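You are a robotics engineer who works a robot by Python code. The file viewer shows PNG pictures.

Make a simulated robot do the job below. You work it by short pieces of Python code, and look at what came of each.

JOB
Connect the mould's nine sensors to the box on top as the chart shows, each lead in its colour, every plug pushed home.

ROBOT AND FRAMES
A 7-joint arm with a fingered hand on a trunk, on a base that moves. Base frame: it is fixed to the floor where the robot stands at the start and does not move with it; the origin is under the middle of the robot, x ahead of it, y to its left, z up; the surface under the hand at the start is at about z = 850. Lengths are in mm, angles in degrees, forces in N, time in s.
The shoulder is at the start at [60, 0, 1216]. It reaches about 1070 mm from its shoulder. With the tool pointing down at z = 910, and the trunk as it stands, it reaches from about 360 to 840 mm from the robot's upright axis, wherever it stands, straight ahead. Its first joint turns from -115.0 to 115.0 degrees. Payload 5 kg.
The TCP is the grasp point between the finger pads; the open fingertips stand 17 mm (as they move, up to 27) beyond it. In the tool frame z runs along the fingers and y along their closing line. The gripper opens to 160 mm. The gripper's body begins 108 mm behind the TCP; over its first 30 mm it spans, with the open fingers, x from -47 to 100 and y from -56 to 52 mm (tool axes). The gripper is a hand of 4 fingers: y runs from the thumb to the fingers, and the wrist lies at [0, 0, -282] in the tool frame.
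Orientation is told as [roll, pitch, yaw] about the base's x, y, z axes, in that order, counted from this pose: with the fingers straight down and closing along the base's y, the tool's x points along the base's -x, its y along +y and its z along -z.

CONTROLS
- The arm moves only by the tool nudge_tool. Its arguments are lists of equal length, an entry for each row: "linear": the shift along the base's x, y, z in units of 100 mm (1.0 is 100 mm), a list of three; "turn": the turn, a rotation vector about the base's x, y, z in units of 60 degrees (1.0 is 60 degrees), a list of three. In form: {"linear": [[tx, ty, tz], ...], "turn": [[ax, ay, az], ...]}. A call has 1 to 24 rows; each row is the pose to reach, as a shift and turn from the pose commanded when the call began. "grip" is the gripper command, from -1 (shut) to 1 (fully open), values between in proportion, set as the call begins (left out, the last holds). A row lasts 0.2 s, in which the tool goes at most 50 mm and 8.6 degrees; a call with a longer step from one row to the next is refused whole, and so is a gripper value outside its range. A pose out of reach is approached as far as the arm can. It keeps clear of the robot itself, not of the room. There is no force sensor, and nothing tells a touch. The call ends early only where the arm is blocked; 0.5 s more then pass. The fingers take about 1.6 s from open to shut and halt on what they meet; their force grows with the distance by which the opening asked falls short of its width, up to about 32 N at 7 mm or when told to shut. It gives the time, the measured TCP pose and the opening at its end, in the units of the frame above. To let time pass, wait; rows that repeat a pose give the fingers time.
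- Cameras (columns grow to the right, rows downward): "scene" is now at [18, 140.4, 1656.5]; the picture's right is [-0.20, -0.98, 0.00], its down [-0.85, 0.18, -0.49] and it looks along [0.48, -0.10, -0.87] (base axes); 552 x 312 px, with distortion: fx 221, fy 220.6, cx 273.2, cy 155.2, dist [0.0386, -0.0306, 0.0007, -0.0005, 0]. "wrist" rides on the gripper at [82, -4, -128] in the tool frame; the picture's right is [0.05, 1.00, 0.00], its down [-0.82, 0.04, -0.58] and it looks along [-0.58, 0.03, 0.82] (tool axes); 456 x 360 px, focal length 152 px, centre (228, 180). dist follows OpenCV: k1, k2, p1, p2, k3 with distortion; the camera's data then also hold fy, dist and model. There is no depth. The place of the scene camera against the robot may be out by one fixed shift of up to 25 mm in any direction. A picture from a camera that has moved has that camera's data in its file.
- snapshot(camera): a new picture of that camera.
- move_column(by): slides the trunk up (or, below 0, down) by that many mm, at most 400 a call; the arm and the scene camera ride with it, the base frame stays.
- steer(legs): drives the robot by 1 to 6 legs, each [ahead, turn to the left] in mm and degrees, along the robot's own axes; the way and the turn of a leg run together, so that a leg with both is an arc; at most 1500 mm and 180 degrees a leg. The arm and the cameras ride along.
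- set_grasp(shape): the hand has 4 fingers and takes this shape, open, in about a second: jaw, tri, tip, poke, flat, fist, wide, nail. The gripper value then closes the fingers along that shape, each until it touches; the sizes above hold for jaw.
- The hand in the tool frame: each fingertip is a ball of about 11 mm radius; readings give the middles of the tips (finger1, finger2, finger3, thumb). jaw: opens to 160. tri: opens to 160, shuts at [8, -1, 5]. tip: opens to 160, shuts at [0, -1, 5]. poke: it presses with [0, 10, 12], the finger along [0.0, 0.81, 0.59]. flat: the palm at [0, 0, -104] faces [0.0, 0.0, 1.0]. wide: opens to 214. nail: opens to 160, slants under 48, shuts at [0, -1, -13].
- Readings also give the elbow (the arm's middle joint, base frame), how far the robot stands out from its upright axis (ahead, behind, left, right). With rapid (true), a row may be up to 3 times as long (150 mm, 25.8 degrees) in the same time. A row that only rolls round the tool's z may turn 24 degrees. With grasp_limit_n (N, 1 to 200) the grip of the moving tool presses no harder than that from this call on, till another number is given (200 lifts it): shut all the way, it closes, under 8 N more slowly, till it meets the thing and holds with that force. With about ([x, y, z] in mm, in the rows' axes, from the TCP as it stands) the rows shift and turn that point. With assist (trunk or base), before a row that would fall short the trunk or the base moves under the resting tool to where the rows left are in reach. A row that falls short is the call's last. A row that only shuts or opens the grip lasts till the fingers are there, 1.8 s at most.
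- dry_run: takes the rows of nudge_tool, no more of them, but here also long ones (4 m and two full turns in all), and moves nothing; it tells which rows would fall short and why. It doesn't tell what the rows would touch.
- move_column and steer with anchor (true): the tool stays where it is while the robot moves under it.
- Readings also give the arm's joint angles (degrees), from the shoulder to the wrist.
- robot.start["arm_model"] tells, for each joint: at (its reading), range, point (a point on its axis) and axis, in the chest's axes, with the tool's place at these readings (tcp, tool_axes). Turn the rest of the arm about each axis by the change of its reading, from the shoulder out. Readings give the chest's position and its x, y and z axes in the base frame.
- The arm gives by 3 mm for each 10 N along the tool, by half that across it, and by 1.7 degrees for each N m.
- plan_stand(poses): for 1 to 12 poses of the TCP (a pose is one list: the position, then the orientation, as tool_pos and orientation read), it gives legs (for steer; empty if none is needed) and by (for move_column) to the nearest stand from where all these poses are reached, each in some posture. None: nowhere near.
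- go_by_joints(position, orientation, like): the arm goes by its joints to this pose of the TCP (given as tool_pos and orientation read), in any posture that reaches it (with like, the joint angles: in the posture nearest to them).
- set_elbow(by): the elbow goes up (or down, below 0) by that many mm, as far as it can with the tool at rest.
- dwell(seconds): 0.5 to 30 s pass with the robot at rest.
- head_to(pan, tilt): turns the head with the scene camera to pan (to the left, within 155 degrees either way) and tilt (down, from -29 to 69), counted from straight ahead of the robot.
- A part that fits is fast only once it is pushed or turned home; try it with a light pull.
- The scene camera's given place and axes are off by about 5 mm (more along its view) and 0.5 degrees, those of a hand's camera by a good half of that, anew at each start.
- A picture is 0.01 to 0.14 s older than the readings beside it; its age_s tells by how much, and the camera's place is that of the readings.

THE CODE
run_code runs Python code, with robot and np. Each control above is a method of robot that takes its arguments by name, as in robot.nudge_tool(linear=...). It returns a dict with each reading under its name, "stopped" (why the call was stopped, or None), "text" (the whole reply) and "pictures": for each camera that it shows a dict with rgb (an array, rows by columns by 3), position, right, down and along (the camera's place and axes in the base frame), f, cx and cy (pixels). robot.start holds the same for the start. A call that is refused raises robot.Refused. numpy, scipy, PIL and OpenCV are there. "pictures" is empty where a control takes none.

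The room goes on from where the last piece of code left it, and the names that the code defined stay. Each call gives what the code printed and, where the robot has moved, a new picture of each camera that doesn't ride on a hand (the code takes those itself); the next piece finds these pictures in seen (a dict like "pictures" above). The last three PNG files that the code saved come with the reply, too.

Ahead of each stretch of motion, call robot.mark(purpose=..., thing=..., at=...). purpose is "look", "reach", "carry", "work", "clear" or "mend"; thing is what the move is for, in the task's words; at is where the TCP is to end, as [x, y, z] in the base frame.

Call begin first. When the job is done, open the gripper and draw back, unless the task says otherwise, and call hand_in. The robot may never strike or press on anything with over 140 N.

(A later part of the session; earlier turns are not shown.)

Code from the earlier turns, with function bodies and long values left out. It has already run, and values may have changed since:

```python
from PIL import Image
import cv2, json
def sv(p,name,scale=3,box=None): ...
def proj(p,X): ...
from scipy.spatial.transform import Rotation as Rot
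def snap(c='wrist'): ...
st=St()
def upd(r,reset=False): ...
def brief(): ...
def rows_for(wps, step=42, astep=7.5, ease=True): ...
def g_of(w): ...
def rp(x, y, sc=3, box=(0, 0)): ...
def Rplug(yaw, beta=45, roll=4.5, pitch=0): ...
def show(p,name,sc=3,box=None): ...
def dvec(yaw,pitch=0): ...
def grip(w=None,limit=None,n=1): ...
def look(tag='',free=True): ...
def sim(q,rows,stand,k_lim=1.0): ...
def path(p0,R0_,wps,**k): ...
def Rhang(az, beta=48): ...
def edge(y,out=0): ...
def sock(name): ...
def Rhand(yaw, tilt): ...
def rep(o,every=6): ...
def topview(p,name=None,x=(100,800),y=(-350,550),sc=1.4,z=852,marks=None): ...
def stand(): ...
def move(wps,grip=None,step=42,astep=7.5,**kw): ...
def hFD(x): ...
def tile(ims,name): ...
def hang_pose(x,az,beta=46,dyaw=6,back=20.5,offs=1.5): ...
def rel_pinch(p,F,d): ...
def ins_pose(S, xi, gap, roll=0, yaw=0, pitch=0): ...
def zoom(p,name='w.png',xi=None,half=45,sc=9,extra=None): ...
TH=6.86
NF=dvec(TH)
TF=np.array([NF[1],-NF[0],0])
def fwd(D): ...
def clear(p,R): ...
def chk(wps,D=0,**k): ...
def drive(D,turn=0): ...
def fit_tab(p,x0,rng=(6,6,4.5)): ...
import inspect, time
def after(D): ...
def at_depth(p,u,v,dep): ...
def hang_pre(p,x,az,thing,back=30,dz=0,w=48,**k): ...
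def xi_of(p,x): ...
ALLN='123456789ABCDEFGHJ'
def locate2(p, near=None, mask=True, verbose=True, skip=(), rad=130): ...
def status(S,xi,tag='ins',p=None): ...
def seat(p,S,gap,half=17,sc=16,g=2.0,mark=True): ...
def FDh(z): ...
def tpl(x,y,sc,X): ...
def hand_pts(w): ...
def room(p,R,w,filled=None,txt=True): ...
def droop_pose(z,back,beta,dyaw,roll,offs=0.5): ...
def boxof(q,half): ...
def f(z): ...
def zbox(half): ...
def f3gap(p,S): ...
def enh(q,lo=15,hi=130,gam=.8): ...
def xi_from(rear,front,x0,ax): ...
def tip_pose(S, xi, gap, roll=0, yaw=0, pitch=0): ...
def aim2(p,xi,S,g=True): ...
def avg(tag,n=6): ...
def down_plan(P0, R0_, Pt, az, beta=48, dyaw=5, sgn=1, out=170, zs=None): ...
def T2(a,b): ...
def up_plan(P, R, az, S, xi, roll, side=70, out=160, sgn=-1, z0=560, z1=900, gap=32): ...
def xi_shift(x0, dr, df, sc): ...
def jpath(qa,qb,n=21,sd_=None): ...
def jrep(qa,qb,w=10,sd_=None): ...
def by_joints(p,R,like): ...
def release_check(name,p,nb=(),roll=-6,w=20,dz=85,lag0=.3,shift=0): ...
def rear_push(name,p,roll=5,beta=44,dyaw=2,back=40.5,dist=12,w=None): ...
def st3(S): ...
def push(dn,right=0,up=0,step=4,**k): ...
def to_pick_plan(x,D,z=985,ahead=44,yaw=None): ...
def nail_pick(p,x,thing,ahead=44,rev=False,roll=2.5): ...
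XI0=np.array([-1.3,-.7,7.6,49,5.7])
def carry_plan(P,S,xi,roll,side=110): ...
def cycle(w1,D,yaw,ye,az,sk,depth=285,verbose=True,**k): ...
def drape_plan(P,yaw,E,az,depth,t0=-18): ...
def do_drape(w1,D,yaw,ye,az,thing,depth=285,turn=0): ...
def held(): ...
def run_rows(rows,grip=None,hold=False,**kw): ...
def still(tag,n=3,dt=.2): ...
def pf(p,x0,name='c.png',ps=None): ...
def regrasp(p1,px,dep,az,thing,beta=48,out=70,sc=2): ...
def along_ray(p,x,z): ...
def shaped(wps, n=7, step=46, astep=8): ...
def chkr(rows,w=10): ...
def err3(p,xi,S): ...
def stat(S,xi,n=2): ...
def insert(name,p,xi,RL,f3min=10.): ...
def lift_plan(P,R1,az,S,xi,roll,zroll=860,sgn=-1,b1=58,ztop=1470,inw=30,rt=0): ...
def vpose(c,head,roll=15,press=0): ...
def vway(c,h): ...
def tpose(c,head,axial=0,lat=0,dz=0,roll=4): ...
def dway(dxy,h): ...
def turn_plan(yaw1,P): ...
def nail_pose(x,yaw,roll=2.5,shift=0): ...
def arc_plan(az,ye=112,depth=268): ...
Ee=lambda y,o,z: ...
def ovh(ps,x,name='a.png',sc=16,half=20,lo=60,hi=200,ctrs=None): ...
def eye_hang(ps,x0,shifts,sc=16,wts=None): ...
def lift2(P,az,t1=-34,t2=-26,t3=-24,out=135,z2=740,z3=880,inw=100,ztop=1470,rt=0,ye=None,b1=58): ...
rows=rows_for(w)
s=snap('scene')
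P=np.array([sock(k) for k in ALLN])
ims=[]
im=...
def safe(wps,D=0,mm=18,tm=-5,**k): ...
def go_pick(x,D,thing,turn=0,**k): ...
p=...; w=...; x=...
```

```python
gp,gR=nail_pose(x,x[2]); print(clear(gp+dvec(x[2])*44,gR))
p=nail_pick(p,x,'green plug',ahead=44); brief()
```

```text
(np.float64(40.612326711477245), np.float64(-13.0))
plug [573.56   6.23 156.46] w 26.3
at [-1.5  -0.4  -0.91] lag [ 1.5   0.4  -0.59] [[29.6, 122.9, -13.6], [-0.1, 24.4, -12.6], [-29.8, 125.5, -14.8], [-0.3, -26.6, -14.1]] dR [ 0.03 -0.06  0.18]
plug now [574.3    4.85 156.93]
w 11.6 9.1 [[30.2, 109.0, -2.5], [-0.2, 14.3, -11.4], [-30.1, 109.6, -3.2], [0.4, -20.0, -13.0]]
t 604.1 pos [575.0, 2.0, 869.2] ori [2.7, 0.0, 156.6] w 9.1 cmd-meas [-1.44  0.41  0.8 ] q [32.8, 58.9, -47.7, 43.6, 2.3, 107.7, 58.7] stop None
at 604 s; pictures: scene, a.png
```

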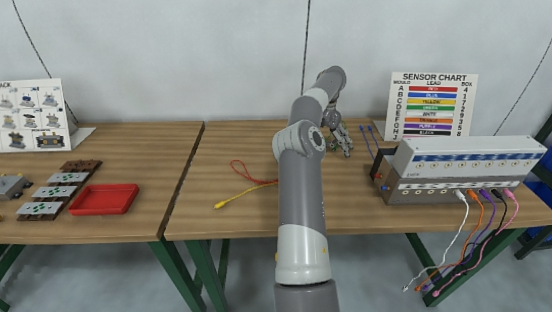

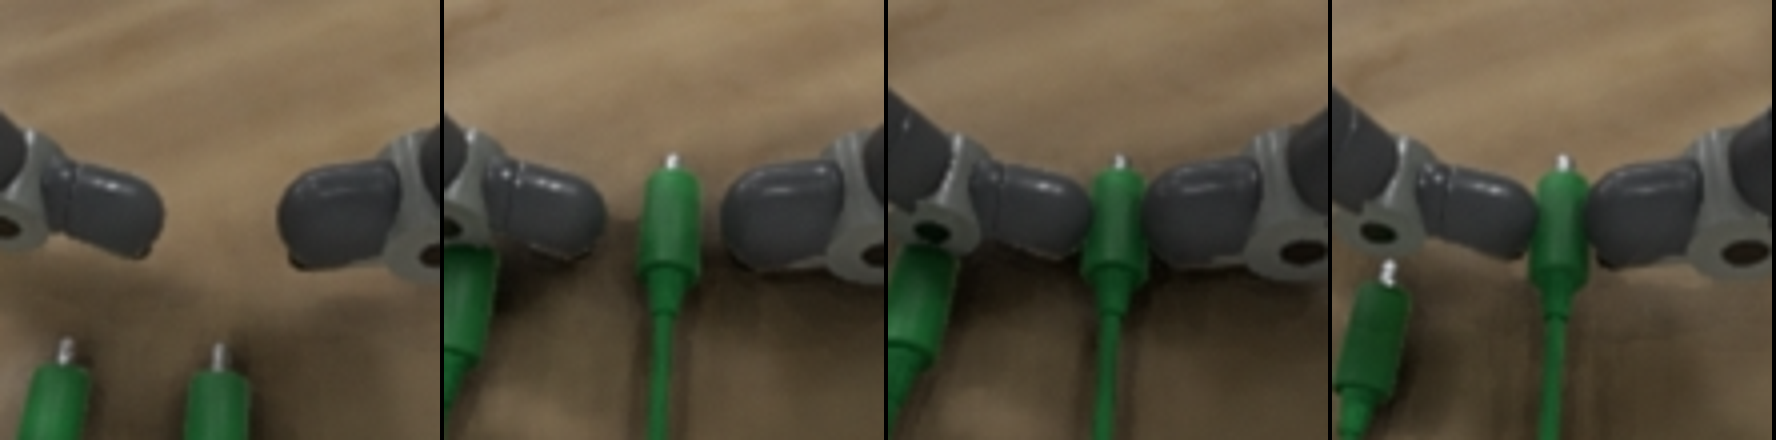

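```python
def cycle2(w1,D,yaw,ye,az,sk,depth=280,azl=None,**k):
    o=sim(st.r['joint angles'],rows_for(w1),stand()); sd_=after(D); P=w1[-1][0]+fwd(D)
    o[-1]=(o[-1][0],o[-1][1],0)
    w=drape_plan(P,yaw,edge(ye),az,depth); rows=path(P,w1[-1][1],w); o1=sim(o[-1][0],rows,sd_); cl=np.array([clear(*r_) for r_ in rows]).min(0)
    Pg=np.r_[edge(ye),850-depth-10]; Rg_=Rot.from_rotvec(dvec(az)*np.radians(5.5)).as_matrix()@Rhang(az,48)
    w2=[(Pg,Rg_)]+lift2(Pg,az-6 if azl is None else azl,-28,-22,-24,out=140,**k); o2=sim(o1[-1][0],path(*w[-1],w2),sd_)
    w3=carry_plan(w2[-1][0],sock(sk),XI0,-12); o3=sim(o2[-1][0],path(*w2[-1][:2],w3),sd_)
    Q=np.array([e[0] for e in o2+o3])
    print(D,ye,az,'err',[int(max(e[1] for e in oo)) for oo in (o,o1,o2,o3)],'clear',cl.round(0),'q4min %d q7min %d'%(Q[:,3].min(),Q[:,6].min()),'hang',o1[-1][0].round(0),'top',o2[-1][0].round(0),'end',o3[-1][0].round(0))
for D in (-500,-540):
  for YE,AZ in ((10,22),(10,28),(40,26)):
    P1=np.array([440,240,1030.])+(-500-D)*dvec(43); w1=[(st.cp+[-8,5,45],Rhand(162,-4),20),(P1,Rhand(195,-18))]
    cycle2(w1,D,195,YE,AZ,'D')
safe(w1,-540)
```

```text
-500 10 22 err [0, 5, 0, 109] clear [67. 15.] q4min 41 q7min -118 hang [ 54.  68.  36. 107.  26. -45.  54.] top [   3.   28.  -40.   41.   18.   31. -104.] end [-102.  -18. -147.  101.  -21.    9. -106.]
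-500 10 28 err [0, 7, 158, 161] clear [59.  4.] q4min 52 q7min -172 hang [  6.  62. -23. 107. 145.  48. -71.] top [  59.   45.  100.   52.   90.  -51. -172.] end [ 107.   66.   91.  103.   90.  -57. -172.]
-500 40 26 err [0, 6, 0, 109] clear [84.  8.] q4min 38 q7min -118 hang [ 57.  71.  41. 106.  27. -44.  46.] top [   3.   30.  -38.   38.   22.   33. -108.] end [-102.  -18. -147.  101.  -21.    9. -106.]
-540 10 22 err [0, 0, 0, 0] clear [67. 15.] q4min 11 q7min -168 hang [ 48.  68.  32. 100.  27. -40.  55.] top [ 16.  43. -25.  12.   1.  45. -96.] end [  39.   29.  -15.   94.   52.   19. -169.]
-540 10 28 err [0, 1, 0, 0] clear [59.  4.] q4min 11 q7min -171 hang [ 63.  78.  49. 100.  30. -39.  28.] top [  18.   43.  -28.   12.   18.   45. -106.] end [  37.   29.  -19.   94.   56.   20. -171.]
-540 40 26 err [0, 0, 5, 0] clear [84.  8.] q4min 14 q7min -170 hang [ 50.  70.  37.  98.  28. -39.  47.] top [ 14.  42. -23.  15.   4.  41. -98.] end [  38.   29.  -17.   94.   54.   19. -170.]
11 rows maxerr 0  min|q6| 79  maxstep 7  q4max 80 q1 -7..32 q5 -1..4 q7 53..57 end [ -7.  23. -48.  80.  -1.  79.  55.] clear mould 53 table 17 OK
at 604 s; pictures: none, as the robot has not moved
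```

```python
D=-525; P1=np.array([455,262,1030.]); w1=[(st.cp+[-8,5,45],Rhand(162,-4),20),(P1,Rhand(195,-18))]
if safe(w1,D,mm=30):
    robot.mark(purpose='carry',thing='green lead',at=list(Ee(10,24,570)))
    move(w1,hold=True,grasp_limit_n=12)
    if not st.bad:
        drive(D); brief()
        for az in (10,14,18,22,26):
            w=drape_plan(st.cp,195,edge(10),az,280); print(az,end=' '); o=chk(w)
        s=snap('scene'); topview(s,'b.png',x=(50,850),y=(-300,450),sc=1.2); p=look('carry'); show(p,'a.png',2)
```

```text
11 rows maxerr 0  min|q6| 77  maxstep 8  q4max 83 q1 -9..32 q5 -3..4 q7 53..57 end [ -9.  21. -49.  83.  -3.  77.  56.] clear mould 53 table 17 OK
drive None [-571.4, -307.3, 954.0] 43.4 [68.9, -94.9, 1033.0] w 8.0
t 610.1 pos [68.9, -94.9, 1033.0] ori [0.2, 17.9, -164.7] w 8.0 cmd-meas [0. 0. 0.] q [-10.1, 20.6, -49.8, 83.0, -2.6, 78.0, 55.5] stop None
10 13 rows maxerr 0  min|q6| 1  maxstep 20  q4max 113 q1 -19..13 q5 0..35 q7 61..95 end [ 13.  60.  -5. 101.  32. -36.  95.] clear mould 89 table 40
14 13 rows maxerr 0  min|q6| 2  maxstep 21  q4max 114 q1 -16..25 q5 0..39 q7 59..85 end [ 25.  60.   7. 102.  29. -40.  85.] clear mould 81 table 32
18 13 rows maxerr 0  min|q6| 3  maxstep 29  q4max 115 q1 -13..37 q5 1..46 q7 51..71 end [ 37.  63.  20. 102.  28. -41.  71.] clear mould 74 table 23
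22 13 rows maxerr 0  min|q6| 5  maxstep 41  q4max 115 q1 -11..50 q5 1..55 q7 34..57 end [ 50.  68.  33. 102.  27. -42.  55.] clear mould 67 table 15
26 13 rows maxerr 5  min|q6| 3  maxstep 46  q4max 115 q1 -10..61 q5 1..72 q7 10..55 end [ 61.  75.  45. 102.  28. -41.  37.] clear mould 62 table 8
at 610 s; pictures: scene, b.png, a.png
```

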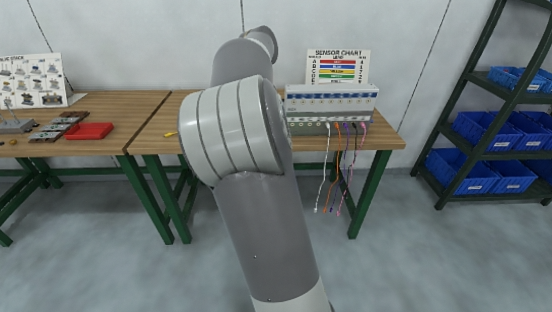

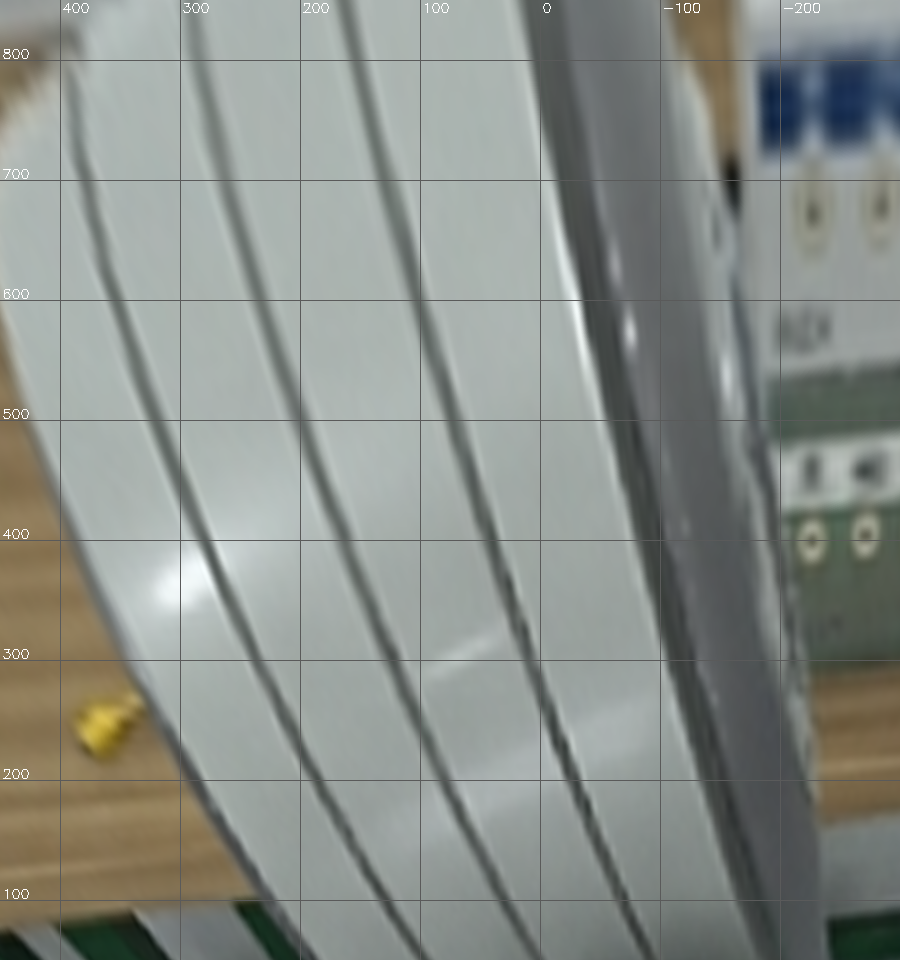

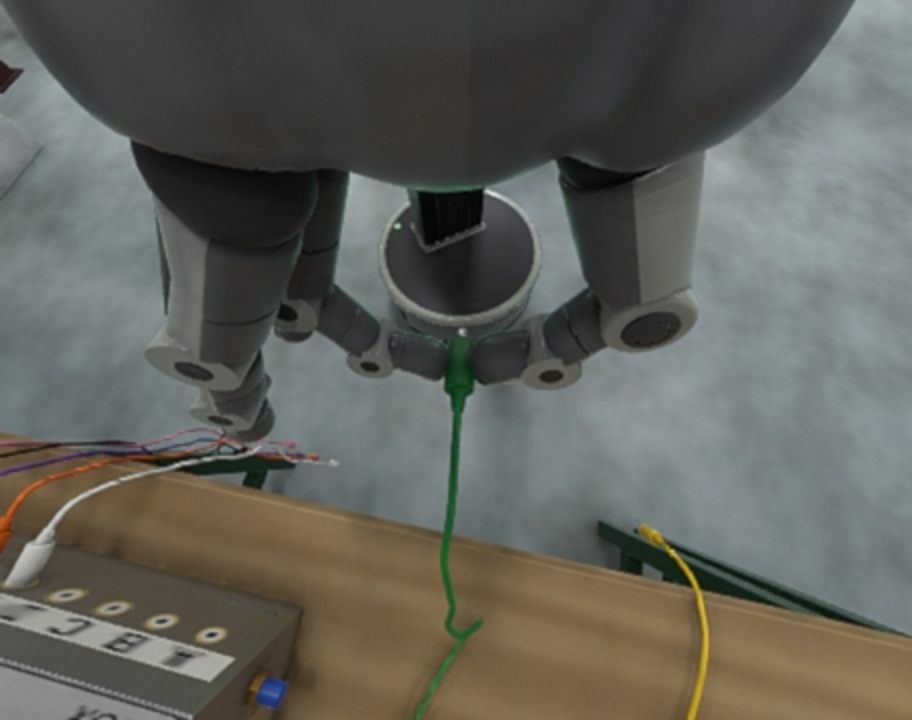

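```python
AZ=13; YE=-5; w=drape_plan(st.cp,195,edge(YE),AZ,275)
if safe(w,mm=30):
    move(w,step=36,hold=True); brief()
    p=look('drape'); show(p,'a.png',1.5); s=snap('scene'); topview(s,'b.png',x=(50,850),y=(-300,450),sc=1.2)
```

```text
13 rows maxerr 0  min|q6| 2  maxstep 21  q4max 115 q1 -15..26 q5 0..40 q7 59..85 end [ 26.  60.   8. 103.  29. -40.  85.] clear mould 77 table 34 OK
t 613.9 pos [148.2, -11.3, 575.8] ori [-0.1, 50.1, -167.1] w 6.5 cmd-meas [ 1.01  0.9  -0.8 ] q [27.4, 59.5, 9.1, 103.4, 29.8, -40.3, 83.2] stop None
at 614 s; pictures: scene, a.png, b.png
```

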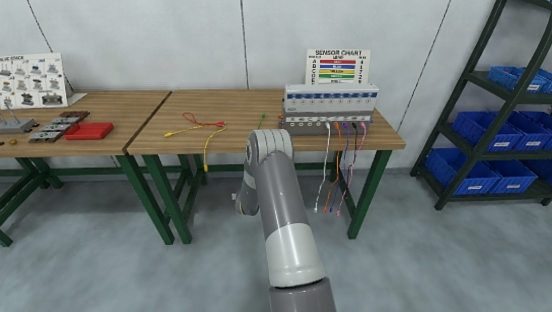

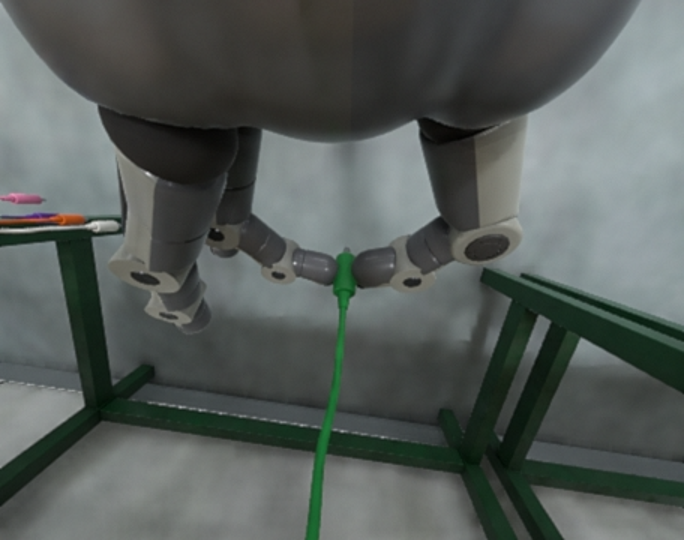

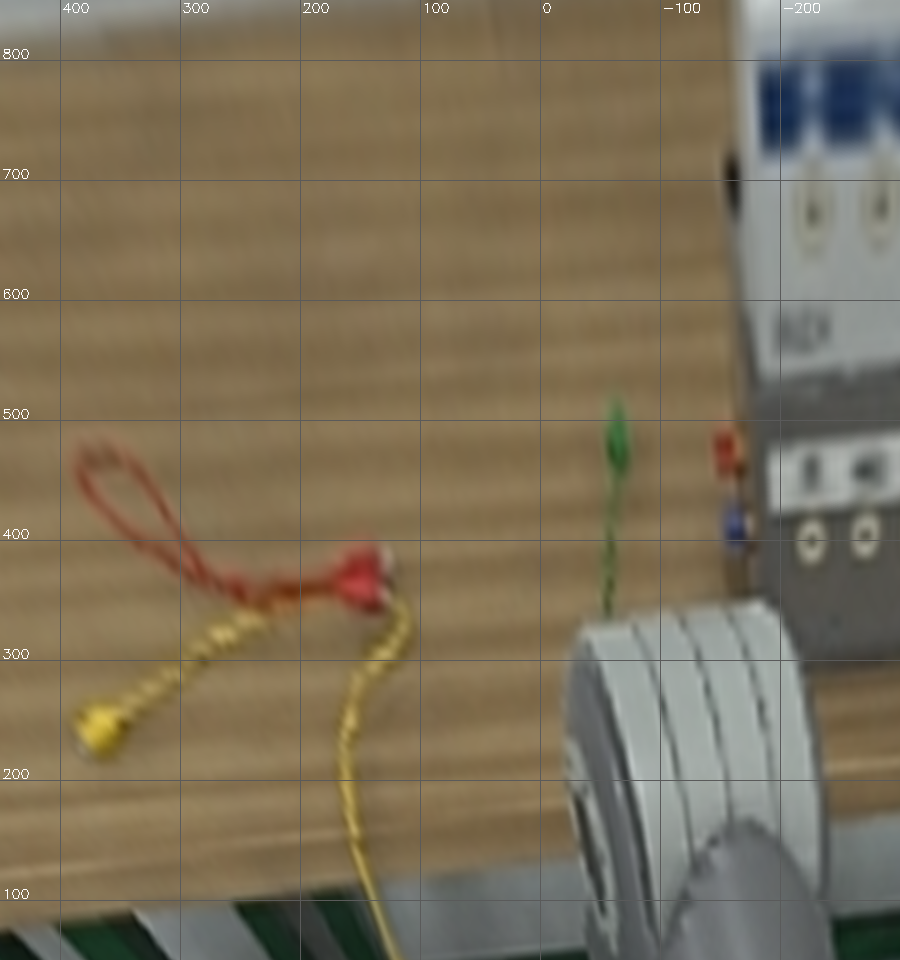

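```python
robot.mark(purpose='reach',thing='green plug',at=list(np.r_[edge(YE),565]))
upd(robot.set_grasp(shape='tip')); brief()
def settle(tag='hang',n=4):
    import io,contextlib
    for k in range(n):
        time.sleep(1.2); b=io.StringIO()
        with contextlib.redirect_stdout(b): q=still(tag)
        if float(b.getvalue().split()[1])<.08: break
    print(b.getvalue().strip()); return q
p1=settle(); show(p1,'a.png',2)
```

```text
t 615.2 pos [148.4, -11.3, 575.5] ori [-0.1, 49.8, -167.0] w 157.4 cmd-meas [ 0.81  0.9  -0.5 ] q [27.3, 59.5, 9.1, 103.3, 29.8, -40.2, 83.2] stop None
motion 0.01
at 618 s; pictures: scene, a.png
```

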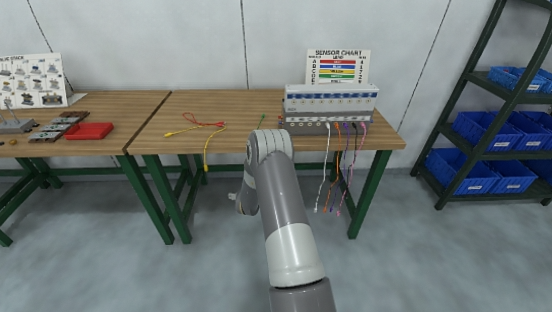

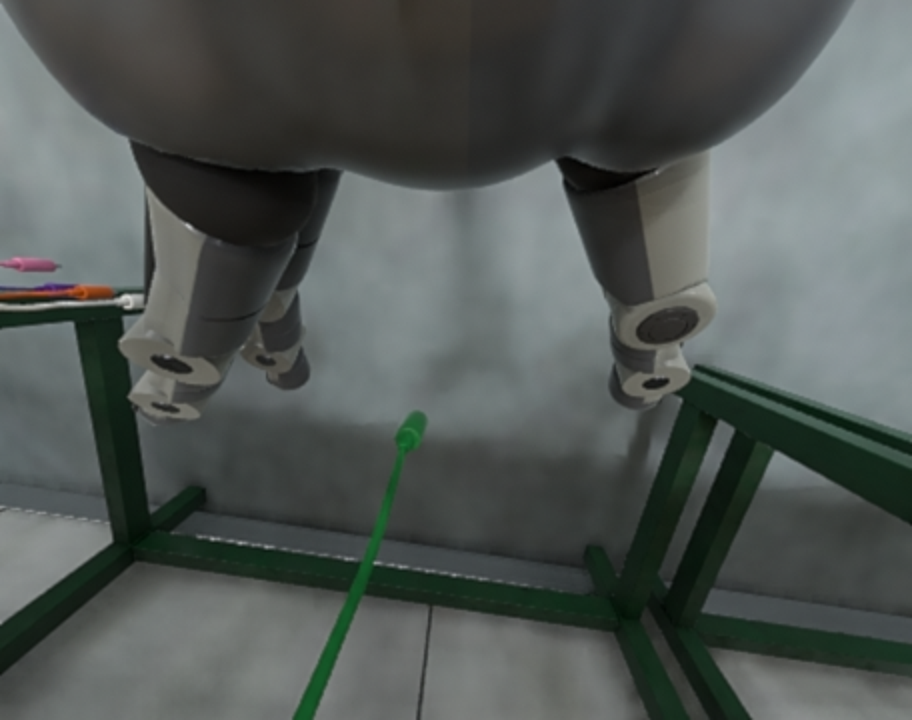

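```python
def regrasp2(p1,px,dep,az,thing,out=68,sc=2):
    c=at_depth(p1,*rp(*px,sc),dep); x1,r=pf(p1,[*c,0,0]); print('view1',x1,round(r,1))
    p2=hang_pre(p1,np.r_[x1[:3],x1[3:]*.5],az,thing,back=out,dz=-4,w=30,beta=48,dyaw=5.5); time.sleep(.3); p2=avg('pre',3)
    x2,r=pf(p2,x1); print('view2',x2,round(r,1))
    x12,r=pf(p2,x2,ps=[p1,p2]); print('both ',x12,round(r,1))
    xg=along_ray(p2,x2,(x2[2]+x12[2])/2); xg[3:]=(x1[3:]+x2[3:])/2
    gp,gR=hang_pose(xg,az,beta=48.5,dyaw=6,back=23,offs=.7); off=st.cp-p2['meas']
    move([(gp+off-17*dvec(az),gR,14)]); p3=avg('pre2',3)
    x3,r=pf(p3,xg); print('view3',x3,round(r,1))
    x23,r=pf(p3,xg,ps=[p2,p3]); print('2+3  ',x23,round(r,1)); ovh([p2,p3],x23,lo=10,hi=170)
    return p2,p3,x23
def close_in(p3,xg,az,tol=1.15,beta=48.5,dyaw=6,back=23):
    z=xg[2]; p4=p3; x4=xg.copy()
    for k in range(2):
        gp,gR=hang_pose(np.r_[x4[:3],(x4[3:]+xg[3:])/2],az,beta=beta,dyaw=dyaw,back=back,offs=.7); off=st.cp-p4['meas']
        move([(gp+off,gR if k==0 else st.cR,7 if k==0 else 3)]); p4=avg('pre3',2); x4=along_ray(p4,pf(p4,x4)[0],z); rpn=rel_pinch(p4,*hFD(x4)); print(x4,{k:float(v) for k,v in rpn.items()})
        if abs(rpn['pinch_up']-.7)<tol and abs(rpn['pinch_left'])<2.5 and abs(rpn['back']-back)<1.6: break
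    else: ovh([p4],x4,lo=10,hi=170); print('NOT CLOSED'); return p4,x4,None
    grip(limit=200); brief(); p5=avg('held',3); t=st.r['fingertips']; print(t,'apart',round(t[1][1]-t[3][1],1))
    xi=xi_of(p4,np.r_[x4[:3],(x4[3:]+xg[3:])/2]); xi[1]+=(t[1][1]+t[3][1])/2-(p4['tips'][1][1]+p4['tips'][3][1])/2+rpn['pinch_left']; print(xi)
    tile([zoom(enh(p4,10,170),None,half=25,sc=12),zoom(enh(p5,10,170),None,xi,half=25,sc=12)],'a.png'); return p5,x4,xi
p2,p3,xg=regrasp2(p1,(411,432),165,AZ,'green plug'); brief()
```

```text
view1 [194.76 -26.39 559.21   4.01   1.94] 3.3
view2 [195.67 -24.75 558.76   5.46   4.11] 3.9
both  [192.93 -25.43 563.11   6.69   2.94] 3.7
view3 [194.75 -26.1  558.19   4.11   1.95] 2.9
2+3   [193.88 -25.45 561.47   6.23   4.03] 3.8
t 621.2 pos [172.0, -32.5, 573.4] ori [6.0, 46.4, -163.5] w 30.5 cmd-meas [ 1.28  0.83 -0.56] q [24.3, 59.5, 3.8, 98.7, 33.7, -31.2, 75.4] stop None
at 621 s; pictures: scene, c.png, a.png
```

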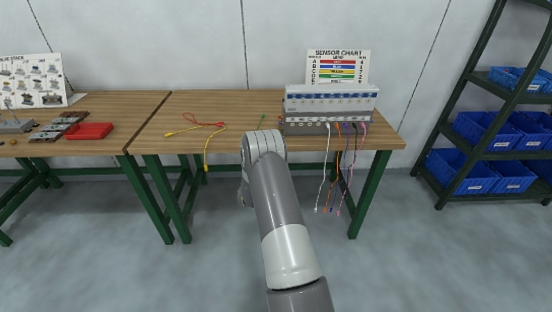

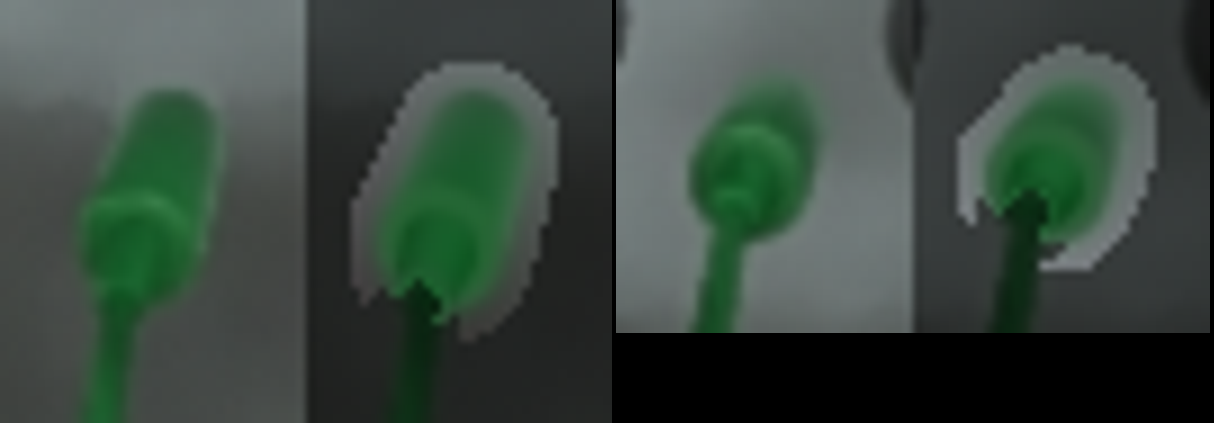

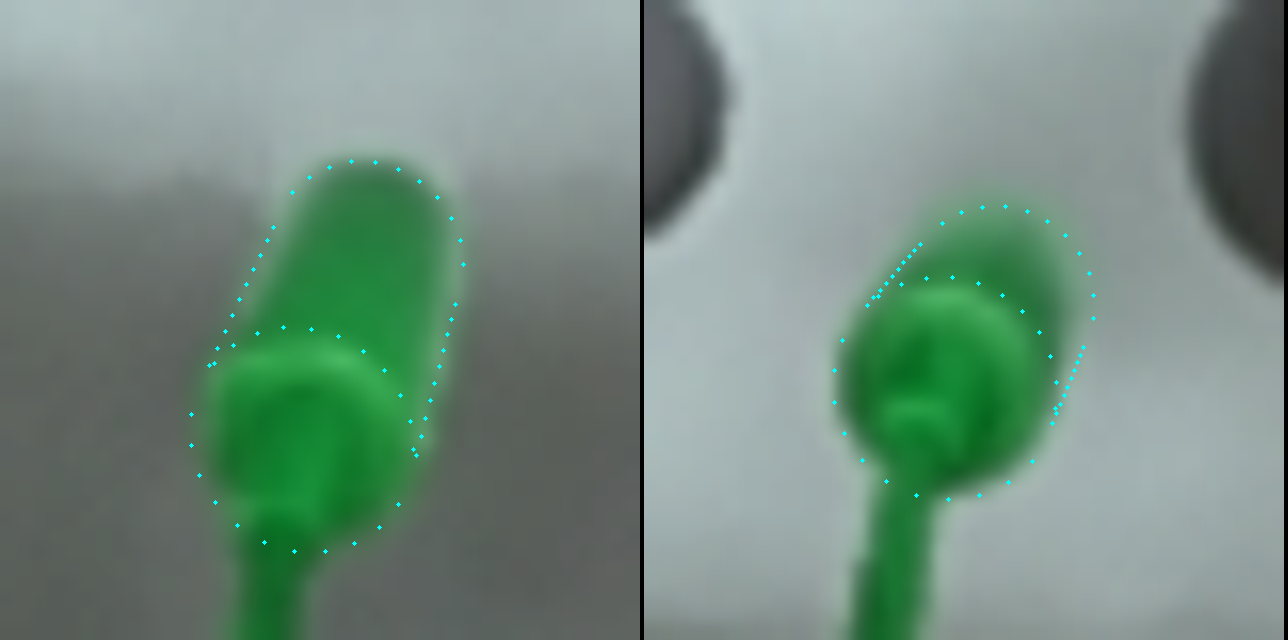

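```python
xg=np.array([193.9,-25.9,561.3,4.5,2.5]); p5,x4,xi=close_in(p3,xg,AZ)
```

```text
[194.07 -24.88 561.3    1.25   2.55] {'back': 22.8, 'pinch_left': 0.8, 'pinch_up': 0.4, 'beta': 45.3, 'dyaw': 6.7}
t 623.9 pos [189.8, -29.0, 574.3] ori [6.6, 46.4, -162.9] w 12.5 cmd-meas [ 1.28  1.18 -0.96] q [23.2, 60.6, 2.3, 94.9, 34.6, -28.1, 73.3] stop None
[[29.8, 110.4, -2.6], [-0.4, 12.9, 4.9], [-30.0, 109.7, -3.1], [0.1, -17.6, 2.5]] apart 30.5
[-1.74 -2.67  7.6  46.92  6.35]
at 624 s; pictures: scene, c.png, a.png
```

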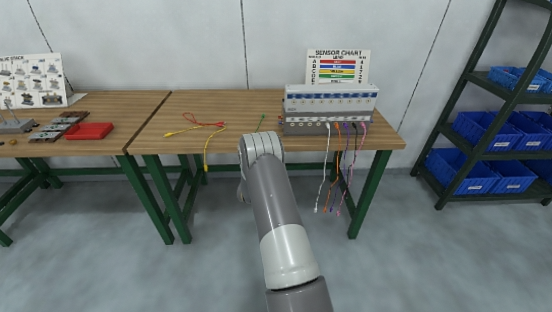

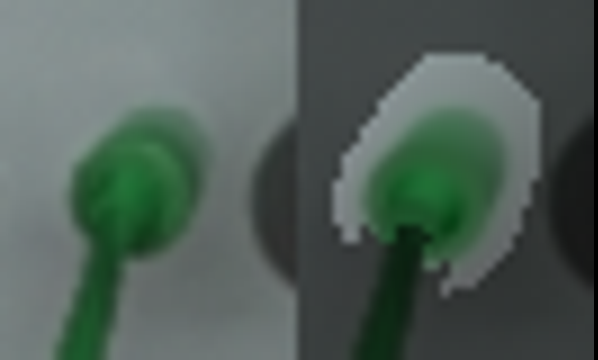

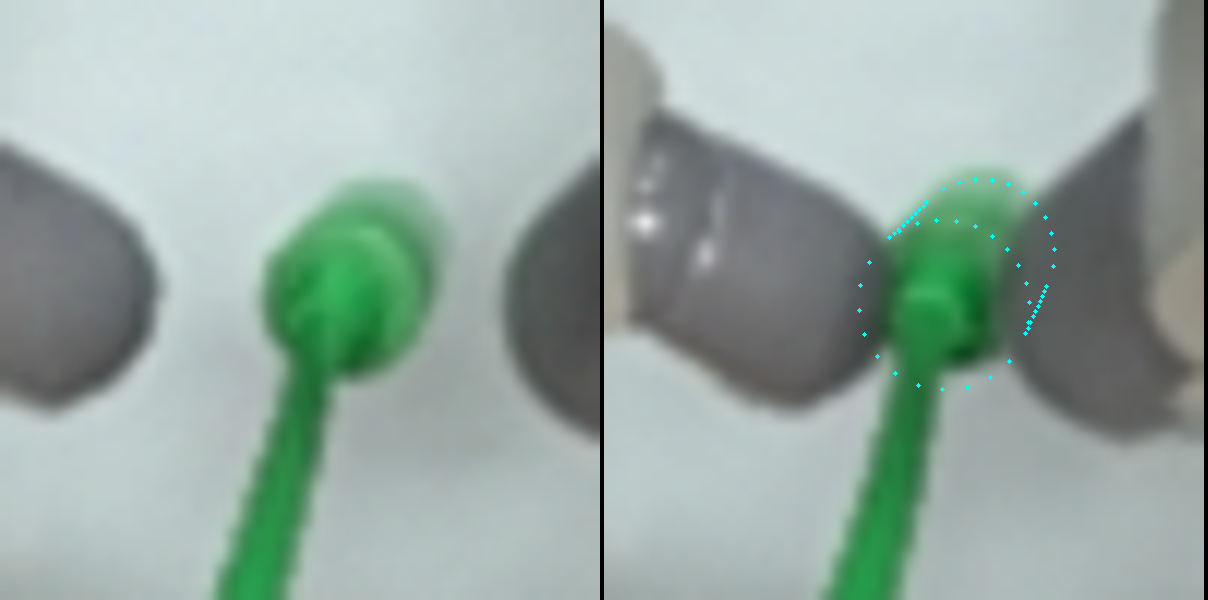

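```python
S=sock('D'); RL=-12
def try_lift(azs,**k):
    for az in azs:
        wl=lift2(st.cp,az,-28,-22,-24,out=140,**k); rows=rows_for(wl); o=sim(st.r['joint angles'],rows,stand()); cl=np.array([clear(*r_) for r_ in rows]).min(0)
        o3=sim(o[-1][0],path(*wl[-1][:2],carry_plan(wl[-1][0],S,xi,RL)),stand())
        print(az,rep(o),'q4min %d'%min(e[0][3] for e in o),cl.round(0),'|',int(max(e[1] for e in o3)),o3[-1][0].round(0))
try_lift((6,10,14,18,22,26),inw=30,ztop=1450)
```

```text
6 maxerr 0  min|q6| 6  maxstep 13  q4max 111 q1 -31..20 q5 -42..45 q7 -66..77 end [-11.  17. -42.  61. -26.  24. -66.] q4min 61 [51. 12.] | 0 [  32.   29.  -26.   94.   54.   24. -171.]
10 maxerr 0  min|q6| 4  maxstep 12  q4max 112 q1 -23..21 q5 -35..40 q7 -74..75 end [ -5.  15. -35.  63. -19.  21. -74.] q4min 62 [49. 12.] | 0 [  34.   29.  -24.   94.   52.   23. -169.]
14 maxerr 0  min|q6| 3  maxstep 12  q4max 112 q1 -13..22 q5 -26..36 q7 -86..72 end [  3.  13. -26.  63.  -8.  19. -86.] q4min 63 [46. 12.] | 0 [  36.   28.  -21.   94.   50.   22. -167.]
18 maxerr 0  min|q6| 3  maxstep 11  q4max 113 q1 -2..23 q5 -15..34 q7 -100..69 end [  12.   12.  -16.   64.    4.   19. -100.] q4min 63 [44. 12.] | 0 [  38.   28.  -18.   94.   47.   21. -165.]
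22 maxerr 0  min|q6| 2  maxstep 11  q4max 112 q1 9..24 q5 -4..32 q7 -114..69 end [  23.   12.   -5.   63.   16.   20. -114.] q4min 63 [42. 12.] | 0 [  42.   28.  -13.   94.   42.   20. -161.]
26 maxerr 0  min|q6| 2  maxstep 11  q4max 112 q1 20..36 q5 -1..30 q7 -127..69 end [  34.   13.    8.   63.   24.   22. -126.] q4min 62 [39. 11.] | 0 [  47.   27.   -6.   94.   34.   18. -154.]
at 624 s; pictures: none, as the robot has not moved
```

```python
wl=lift2(st.cp,21,-28,-22,-24,out=140,inw=90,ztop=1475)
if safe(wl,mm=25):
    robot.mark(purpose='carry',thing='green plug',at=list(ins_pose(S,xi,28,RL)[0]))
    move(wl[:3],hold=True); brief()
    if st.r['joint angles'][5]>8 and not st.bad and safe(wl[3:],mm=25):
        move(wl[3:],hold=True); brief()
    p=avg('top',2); s=snap('scene'); sv(s,'a.png',4,box=(100,20,420,240)); zoom(enh(p,10,230),'c.png',xi,half=25,sc=12)
```

```text
50 rows maxerr 0  min|q6| 2  maxstep 11  q4max 113 q1 6..24 q5 -6..32 q7 -109..69 end [  21.   28.   -9.   37.    8.   33. -108.] clear mould 42 table 12 OK
t 626.6 pos [44.2, -77.3, 882.7] ori [0.1, 24.0, -159.1] w 12.5 cmd-meas [ 0.38 -0.69 -2.7 ] q [7.4, 15.4, -21.2, 108.1, 2.8, 39.6, 66.2] stop None
39 rows maxerr 0  min|q6| 27  maxstep 10  q4max 108 q1 8..22 q5 -6..7 q7 -108..61 end [  22.   28.   -8.   37.    6.   33. -108.] clear mould 112 table 89 OK
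t 635.3 pos [257.1, 5.2, 1475.6] ori [4.5, -87.6, 16.1] w 12.6 cmd-meas [ 2.2  -0.76 -0.6 ] q [21.7, 27.7, -8.0, 36.3, 4.6, 33.3, -106.4] stop None
at 636 s; pictures: scene, a.png, c.png
```

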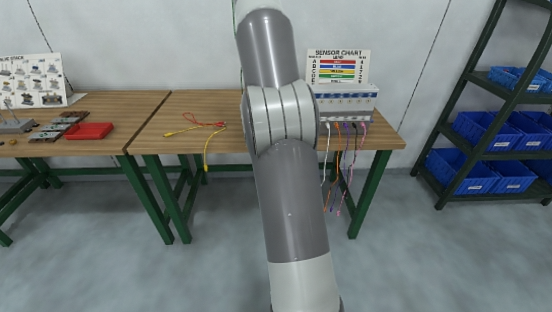

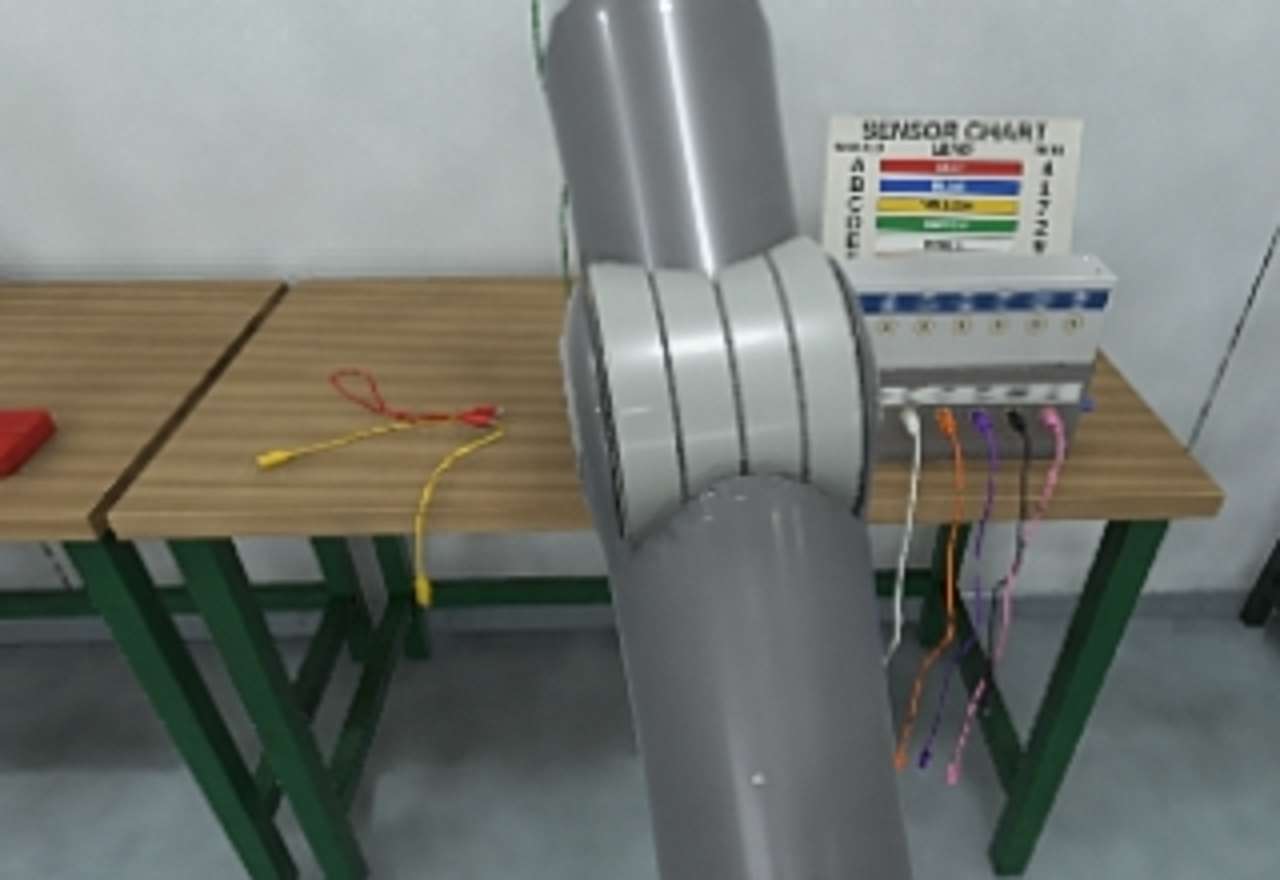

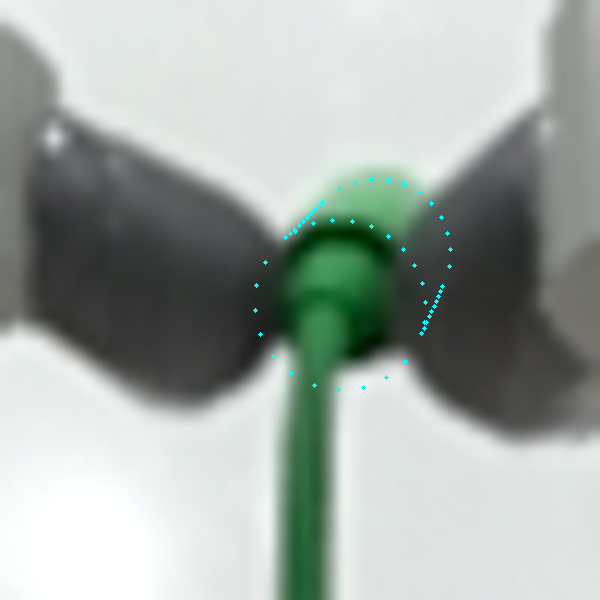

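```python
xi=xi_shift(xi,(-2,-11),(0,-13),12); print(xi)
def carry_in(S,xi,RL,first=None,side=88,gap=29):
    if first:
        rows=shaped(first)
        if not(chkr(rows) and len(rows)<=24): return None
        run_rows(rows,hold=True)
        if st.bad: return None
    Q2=S-140*NF-side*TF; Q2[2]=1000; p28,R28=ins_pose(S,xi,gap,RL)
    rows=shaped([(Q2,Rplug(TH+3,52,RL*.6)),(p28-30*NF-14*TF+[0,0,12],R28,28),(p28,R28,16)])
    if not(chkr(rows) and len(rows)<=24): return None
    run_rows(rows,hold=True); brief()
    p=status(S,xi,p=avg('ins',3)); Image.fromarray(aim2(p,xi,S)).save('a.png'); show(p,'b.png',2); return p
Qa=S-135*NF-215*TF; Qa[2]=1470; Qb=S-145*NF-120*TF; Qb[2]=1290
p=carry_in(S,xi,RL,[(Qa,Rplug(16,84,0)),(Qb,Rplug(11,68,0))])
```

```text
[-2.52 -2.5   6.89 46.14  6.66]
16 rows maxerr 0  min|q6| 28  maxstep 5  q4max 91 q1 22..34 q5 6..18 q7 -127..-107 end [  34.   -3.  -11.   91.   18.   31. -127.] {'face': (np.float64(242.8), 'f1'), 'table': (np.float64(406.7), 'f1'), 'plug': (np.float64(397.8), 'thumb'), 'cord': (np.float64(399.8), 'thumb')}
21 rows maxerr 0  min|q6| 15  maxstep 4  q4max 109 q1 33..44 q5 18..37 q7 -155..-127 end [  44.   28.  -10.   93.   35.   20. -155.] {'face': (np.float64(34.1), 'f3'), 'table': (np.float64(13.0), 'f1'), 'plug': (np.float64(18.6), 'thumb'), 'cord': (np.float64(13.2), 'thumb')}
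t 646.9 pos [240.5, -338.5, 917.4] ori [-16.3, -43.4, 24.8] w 12.6 cmd-meas [ 0.19 -0.4  -0.56] q [45.2, 27.7, -8.2, 93.3, 33.2, 19.5, -153.2] stop None
Traceback (most recent call last):
  File "code113", line 31, in status
    p=p or look(tag); near=min(ALLN,key=lambda k:np.linalg.norm(sock(k)-S)); locate2(p,near); e=tip_err(p,xi,S); lag=p['cp']-p['ep']
                                                                             ~~~~~~~^^^^^^^^
  File "code113", line 11, in locate2
    if 'socks' not in p: locate(p,verbose=False)
                         ~~~~~~^^^^^^^^^^^^^^^^^
  File "code56", line 28, in locate
    so=find_socks(p,p['cam'],thr=thr); G=grid([*GX,40]); ids=list(so); uv=np.array([so[i][0] for i in ids])
  File "code57", line 13, in find_socks
    s,v=nm(f,s,[.4,.4],1)
        ~~^^^^^^^^^^^^^^^
TypeError: 'str' object is not callable
at 647 s; pictures: scene
```

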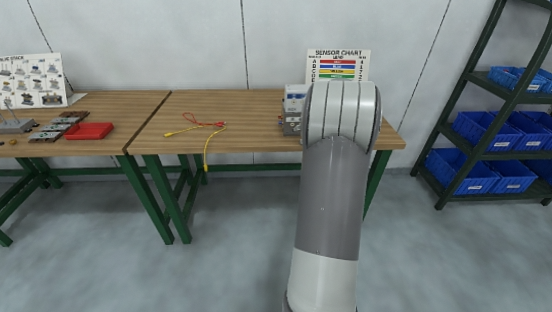

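```python
import linecache,re,ast
src=None
for k,v in linecache.cache.items():
    if k.startswith('code') and len(v)>2:
        txt=''.join(v[2])
        if re.search(r'^def nm\(',txt,re.M):
            for n in ast.parse(txt).body:
                if isinstance(n,ast.FunctionDef) and n.name=='nm': src=ast.get_source_segment(txt,n); print(k)
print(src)
if src: exec(src)
# any other helper names overwritten?
defs=set()
for k,v in linecache.cache.items():
    if k.startswith('code') and len(v)>2: defs|=set(re.findall(r'^def (\w+)\(',''.join(v[2]),re.M))
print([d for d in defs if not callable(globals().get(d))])
```

```text
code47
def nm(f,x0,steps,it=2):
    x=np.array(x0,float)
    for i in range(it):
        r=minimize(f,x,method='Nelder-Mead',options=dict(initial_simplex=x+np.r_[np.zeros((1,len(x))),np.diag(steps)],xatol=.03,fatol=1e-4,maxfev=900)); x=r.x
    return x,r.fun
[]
at 647 s; pictures: none, as the robot has not moved
```

```python
p=status(S,xi,p=avg('ins',3)); Image.fromarray(aim2(p,xi,S)).save('a.png'); show(p,'b.png',2)
```

```text
rings 4(-0.0,0.0|0.8) 7(-0.0,0.0|1.0) 8(0.0,0.0|1.0) 9(-0.0,-0.0|1.0) corr [-0.19 -0.41 -0.35] sd [0.46 0.28 0.25]
{'gap': 29.3, 'tip_right': 0.14, 'tip_up': -0.38, 'yaw': -0.3, 'pitch': -0.0} lag n,t,z [0.3 0.1 0.4] w 12.6 [-0.4, 12.9, 4.9] [0.1, -17.6, 2.5] dR [ 0.07  0.04 -0.35]
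at 650 s; pictures: a.png, b.png
```

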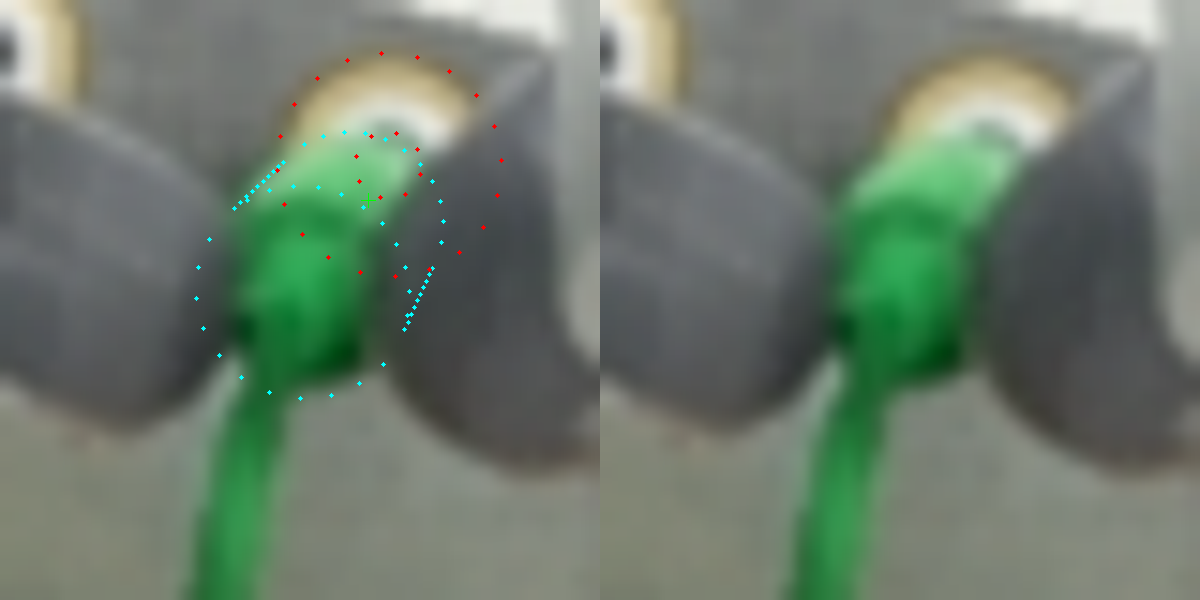

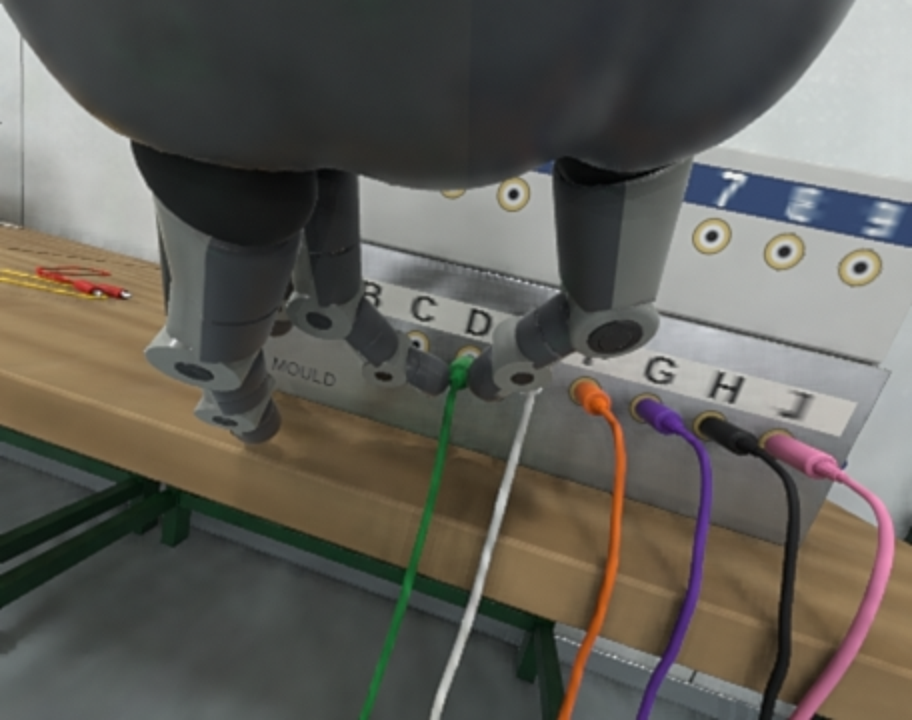

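```python
p=insert('D',p,xi,RL)
```

```text
gap 15.7 tip [1.5 0.4] lag 1.1 -1.6 -0.0 f3 36.0 yaw 0.3 pitch 0.1 [-0.4, 12.9, 4.9] [0.1, -17.6, 2.5]
gap 14.2 tip [-1.8  0.2] lag 0.3 0.1 -0.2 f3 34.4 yaw 0.2 pitch 0.1 [-0.4, 12.9, 4.9] [0.1, -17.6, 2.5]
gap 13.9 tip [-0.4  0.1] lag 0.6 0.7 -0.3 f3 33.9 yaw 0.1 pitch 0.1 [-0.4, 12.9, 4.9] [0.1, -17.6, 2.5]
gap 7.6 tip [ 0.6 -0.5] lag 3.3 -0.3 0.4 f3 27.8 yaw 0.2 pitch -0.0 [-0.4, 12.9, 4.9] [0.0, -17.1, 1.9]
gap 2.1 tip [0.8 0.7] lag 6.7 -1.9 -0.6 f3 22.1 yaw 0.1 pitch -0.2 [-0.4, 12.9, 4.9] [0.0, -17.1, 1.9]
gap 1.7 tip [0.8 0.5] lag 10.4 -2.8 -0.8 f3 21.5 yaw 0.0 pitch -0.2 [-0.1, 14.0, 4.9] [0.0, -17.1, 1.9]
at 655 s; pictures: scene, a.png
```

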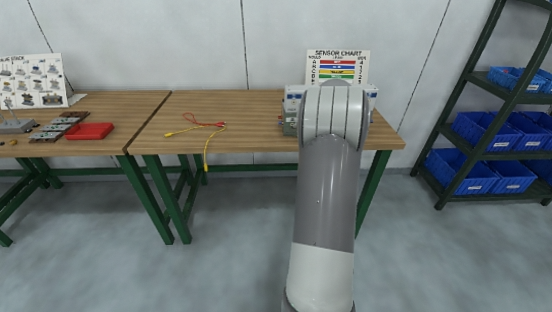

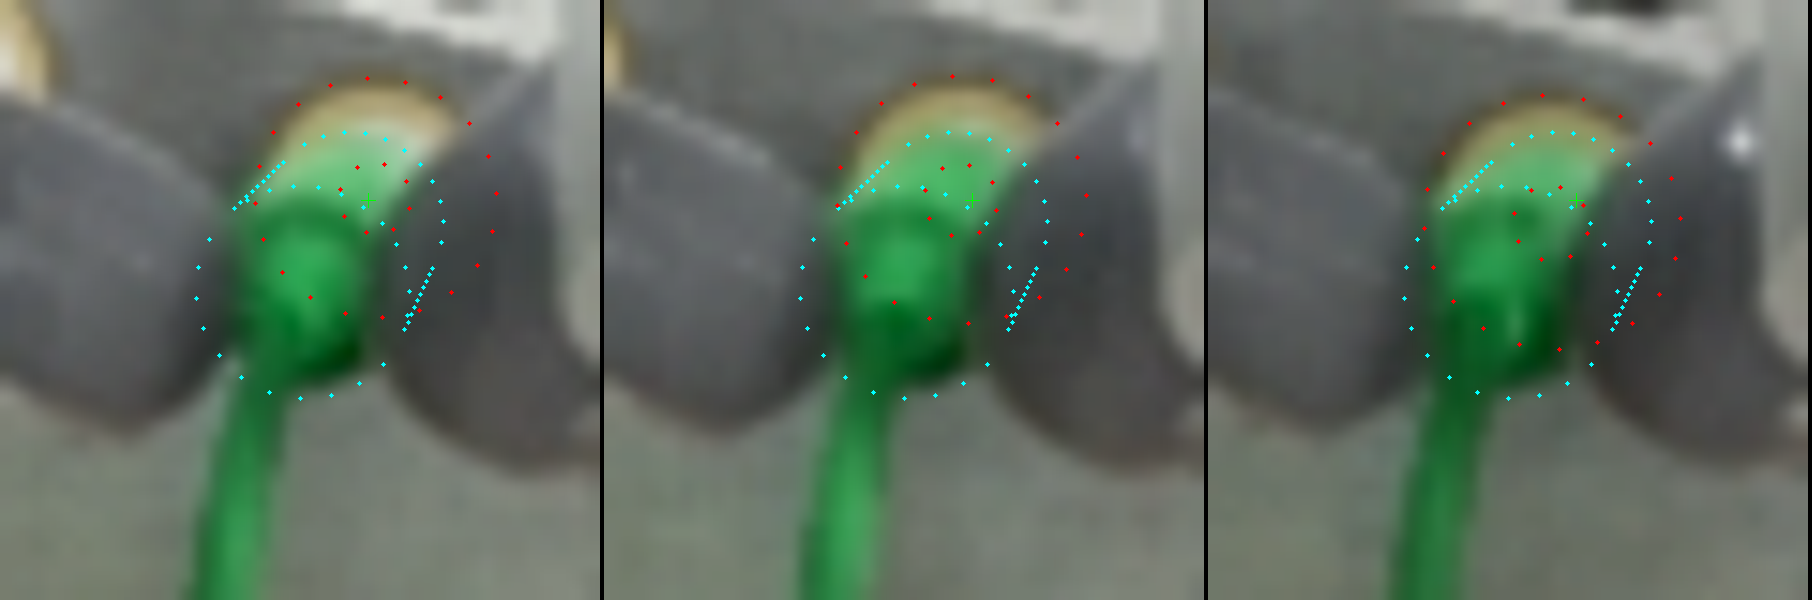

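```python
p=release_check('D',p,('E',),lag0=.4)
```

```text
eased lag [ 1.3 -0.3 -1.1] moved back 0.9
t 658.1 pos [247.7, -339.3, 1000.6] ori [-8.6, -43.7, 16.7] w 19.9 cmd-meas [-1.34  0.8   1.05] q [39.0, 25.9, -18.1, 83.3, 24.1, 36.9, -144.0] stop None
rings 3(0.0,0.0|1.0) 4(0.0,0.0|1.0) 7(0.0,-0.0|0.9) 8(0.0,0.0|1.0) 9(-0.0,-0.0|1.0) A(0.0,-0.0|0.9) B(0.0,-0.0|1.0) C(-0.1,-0.0|1.0) corr [-0.79  0.41  0.32] sd [0.14 0.14 0.13]
D gap,right,up,yaw,pitch [ 1.16  0.14 -0.02 -0.28  0.04] rms 4.6
E gap,right,up,yaw,pitch [-1.66  0.18  0.03 -0.53  0.08] rms 5.2
at 658 s; pictures: scene, a.png, b.png
```

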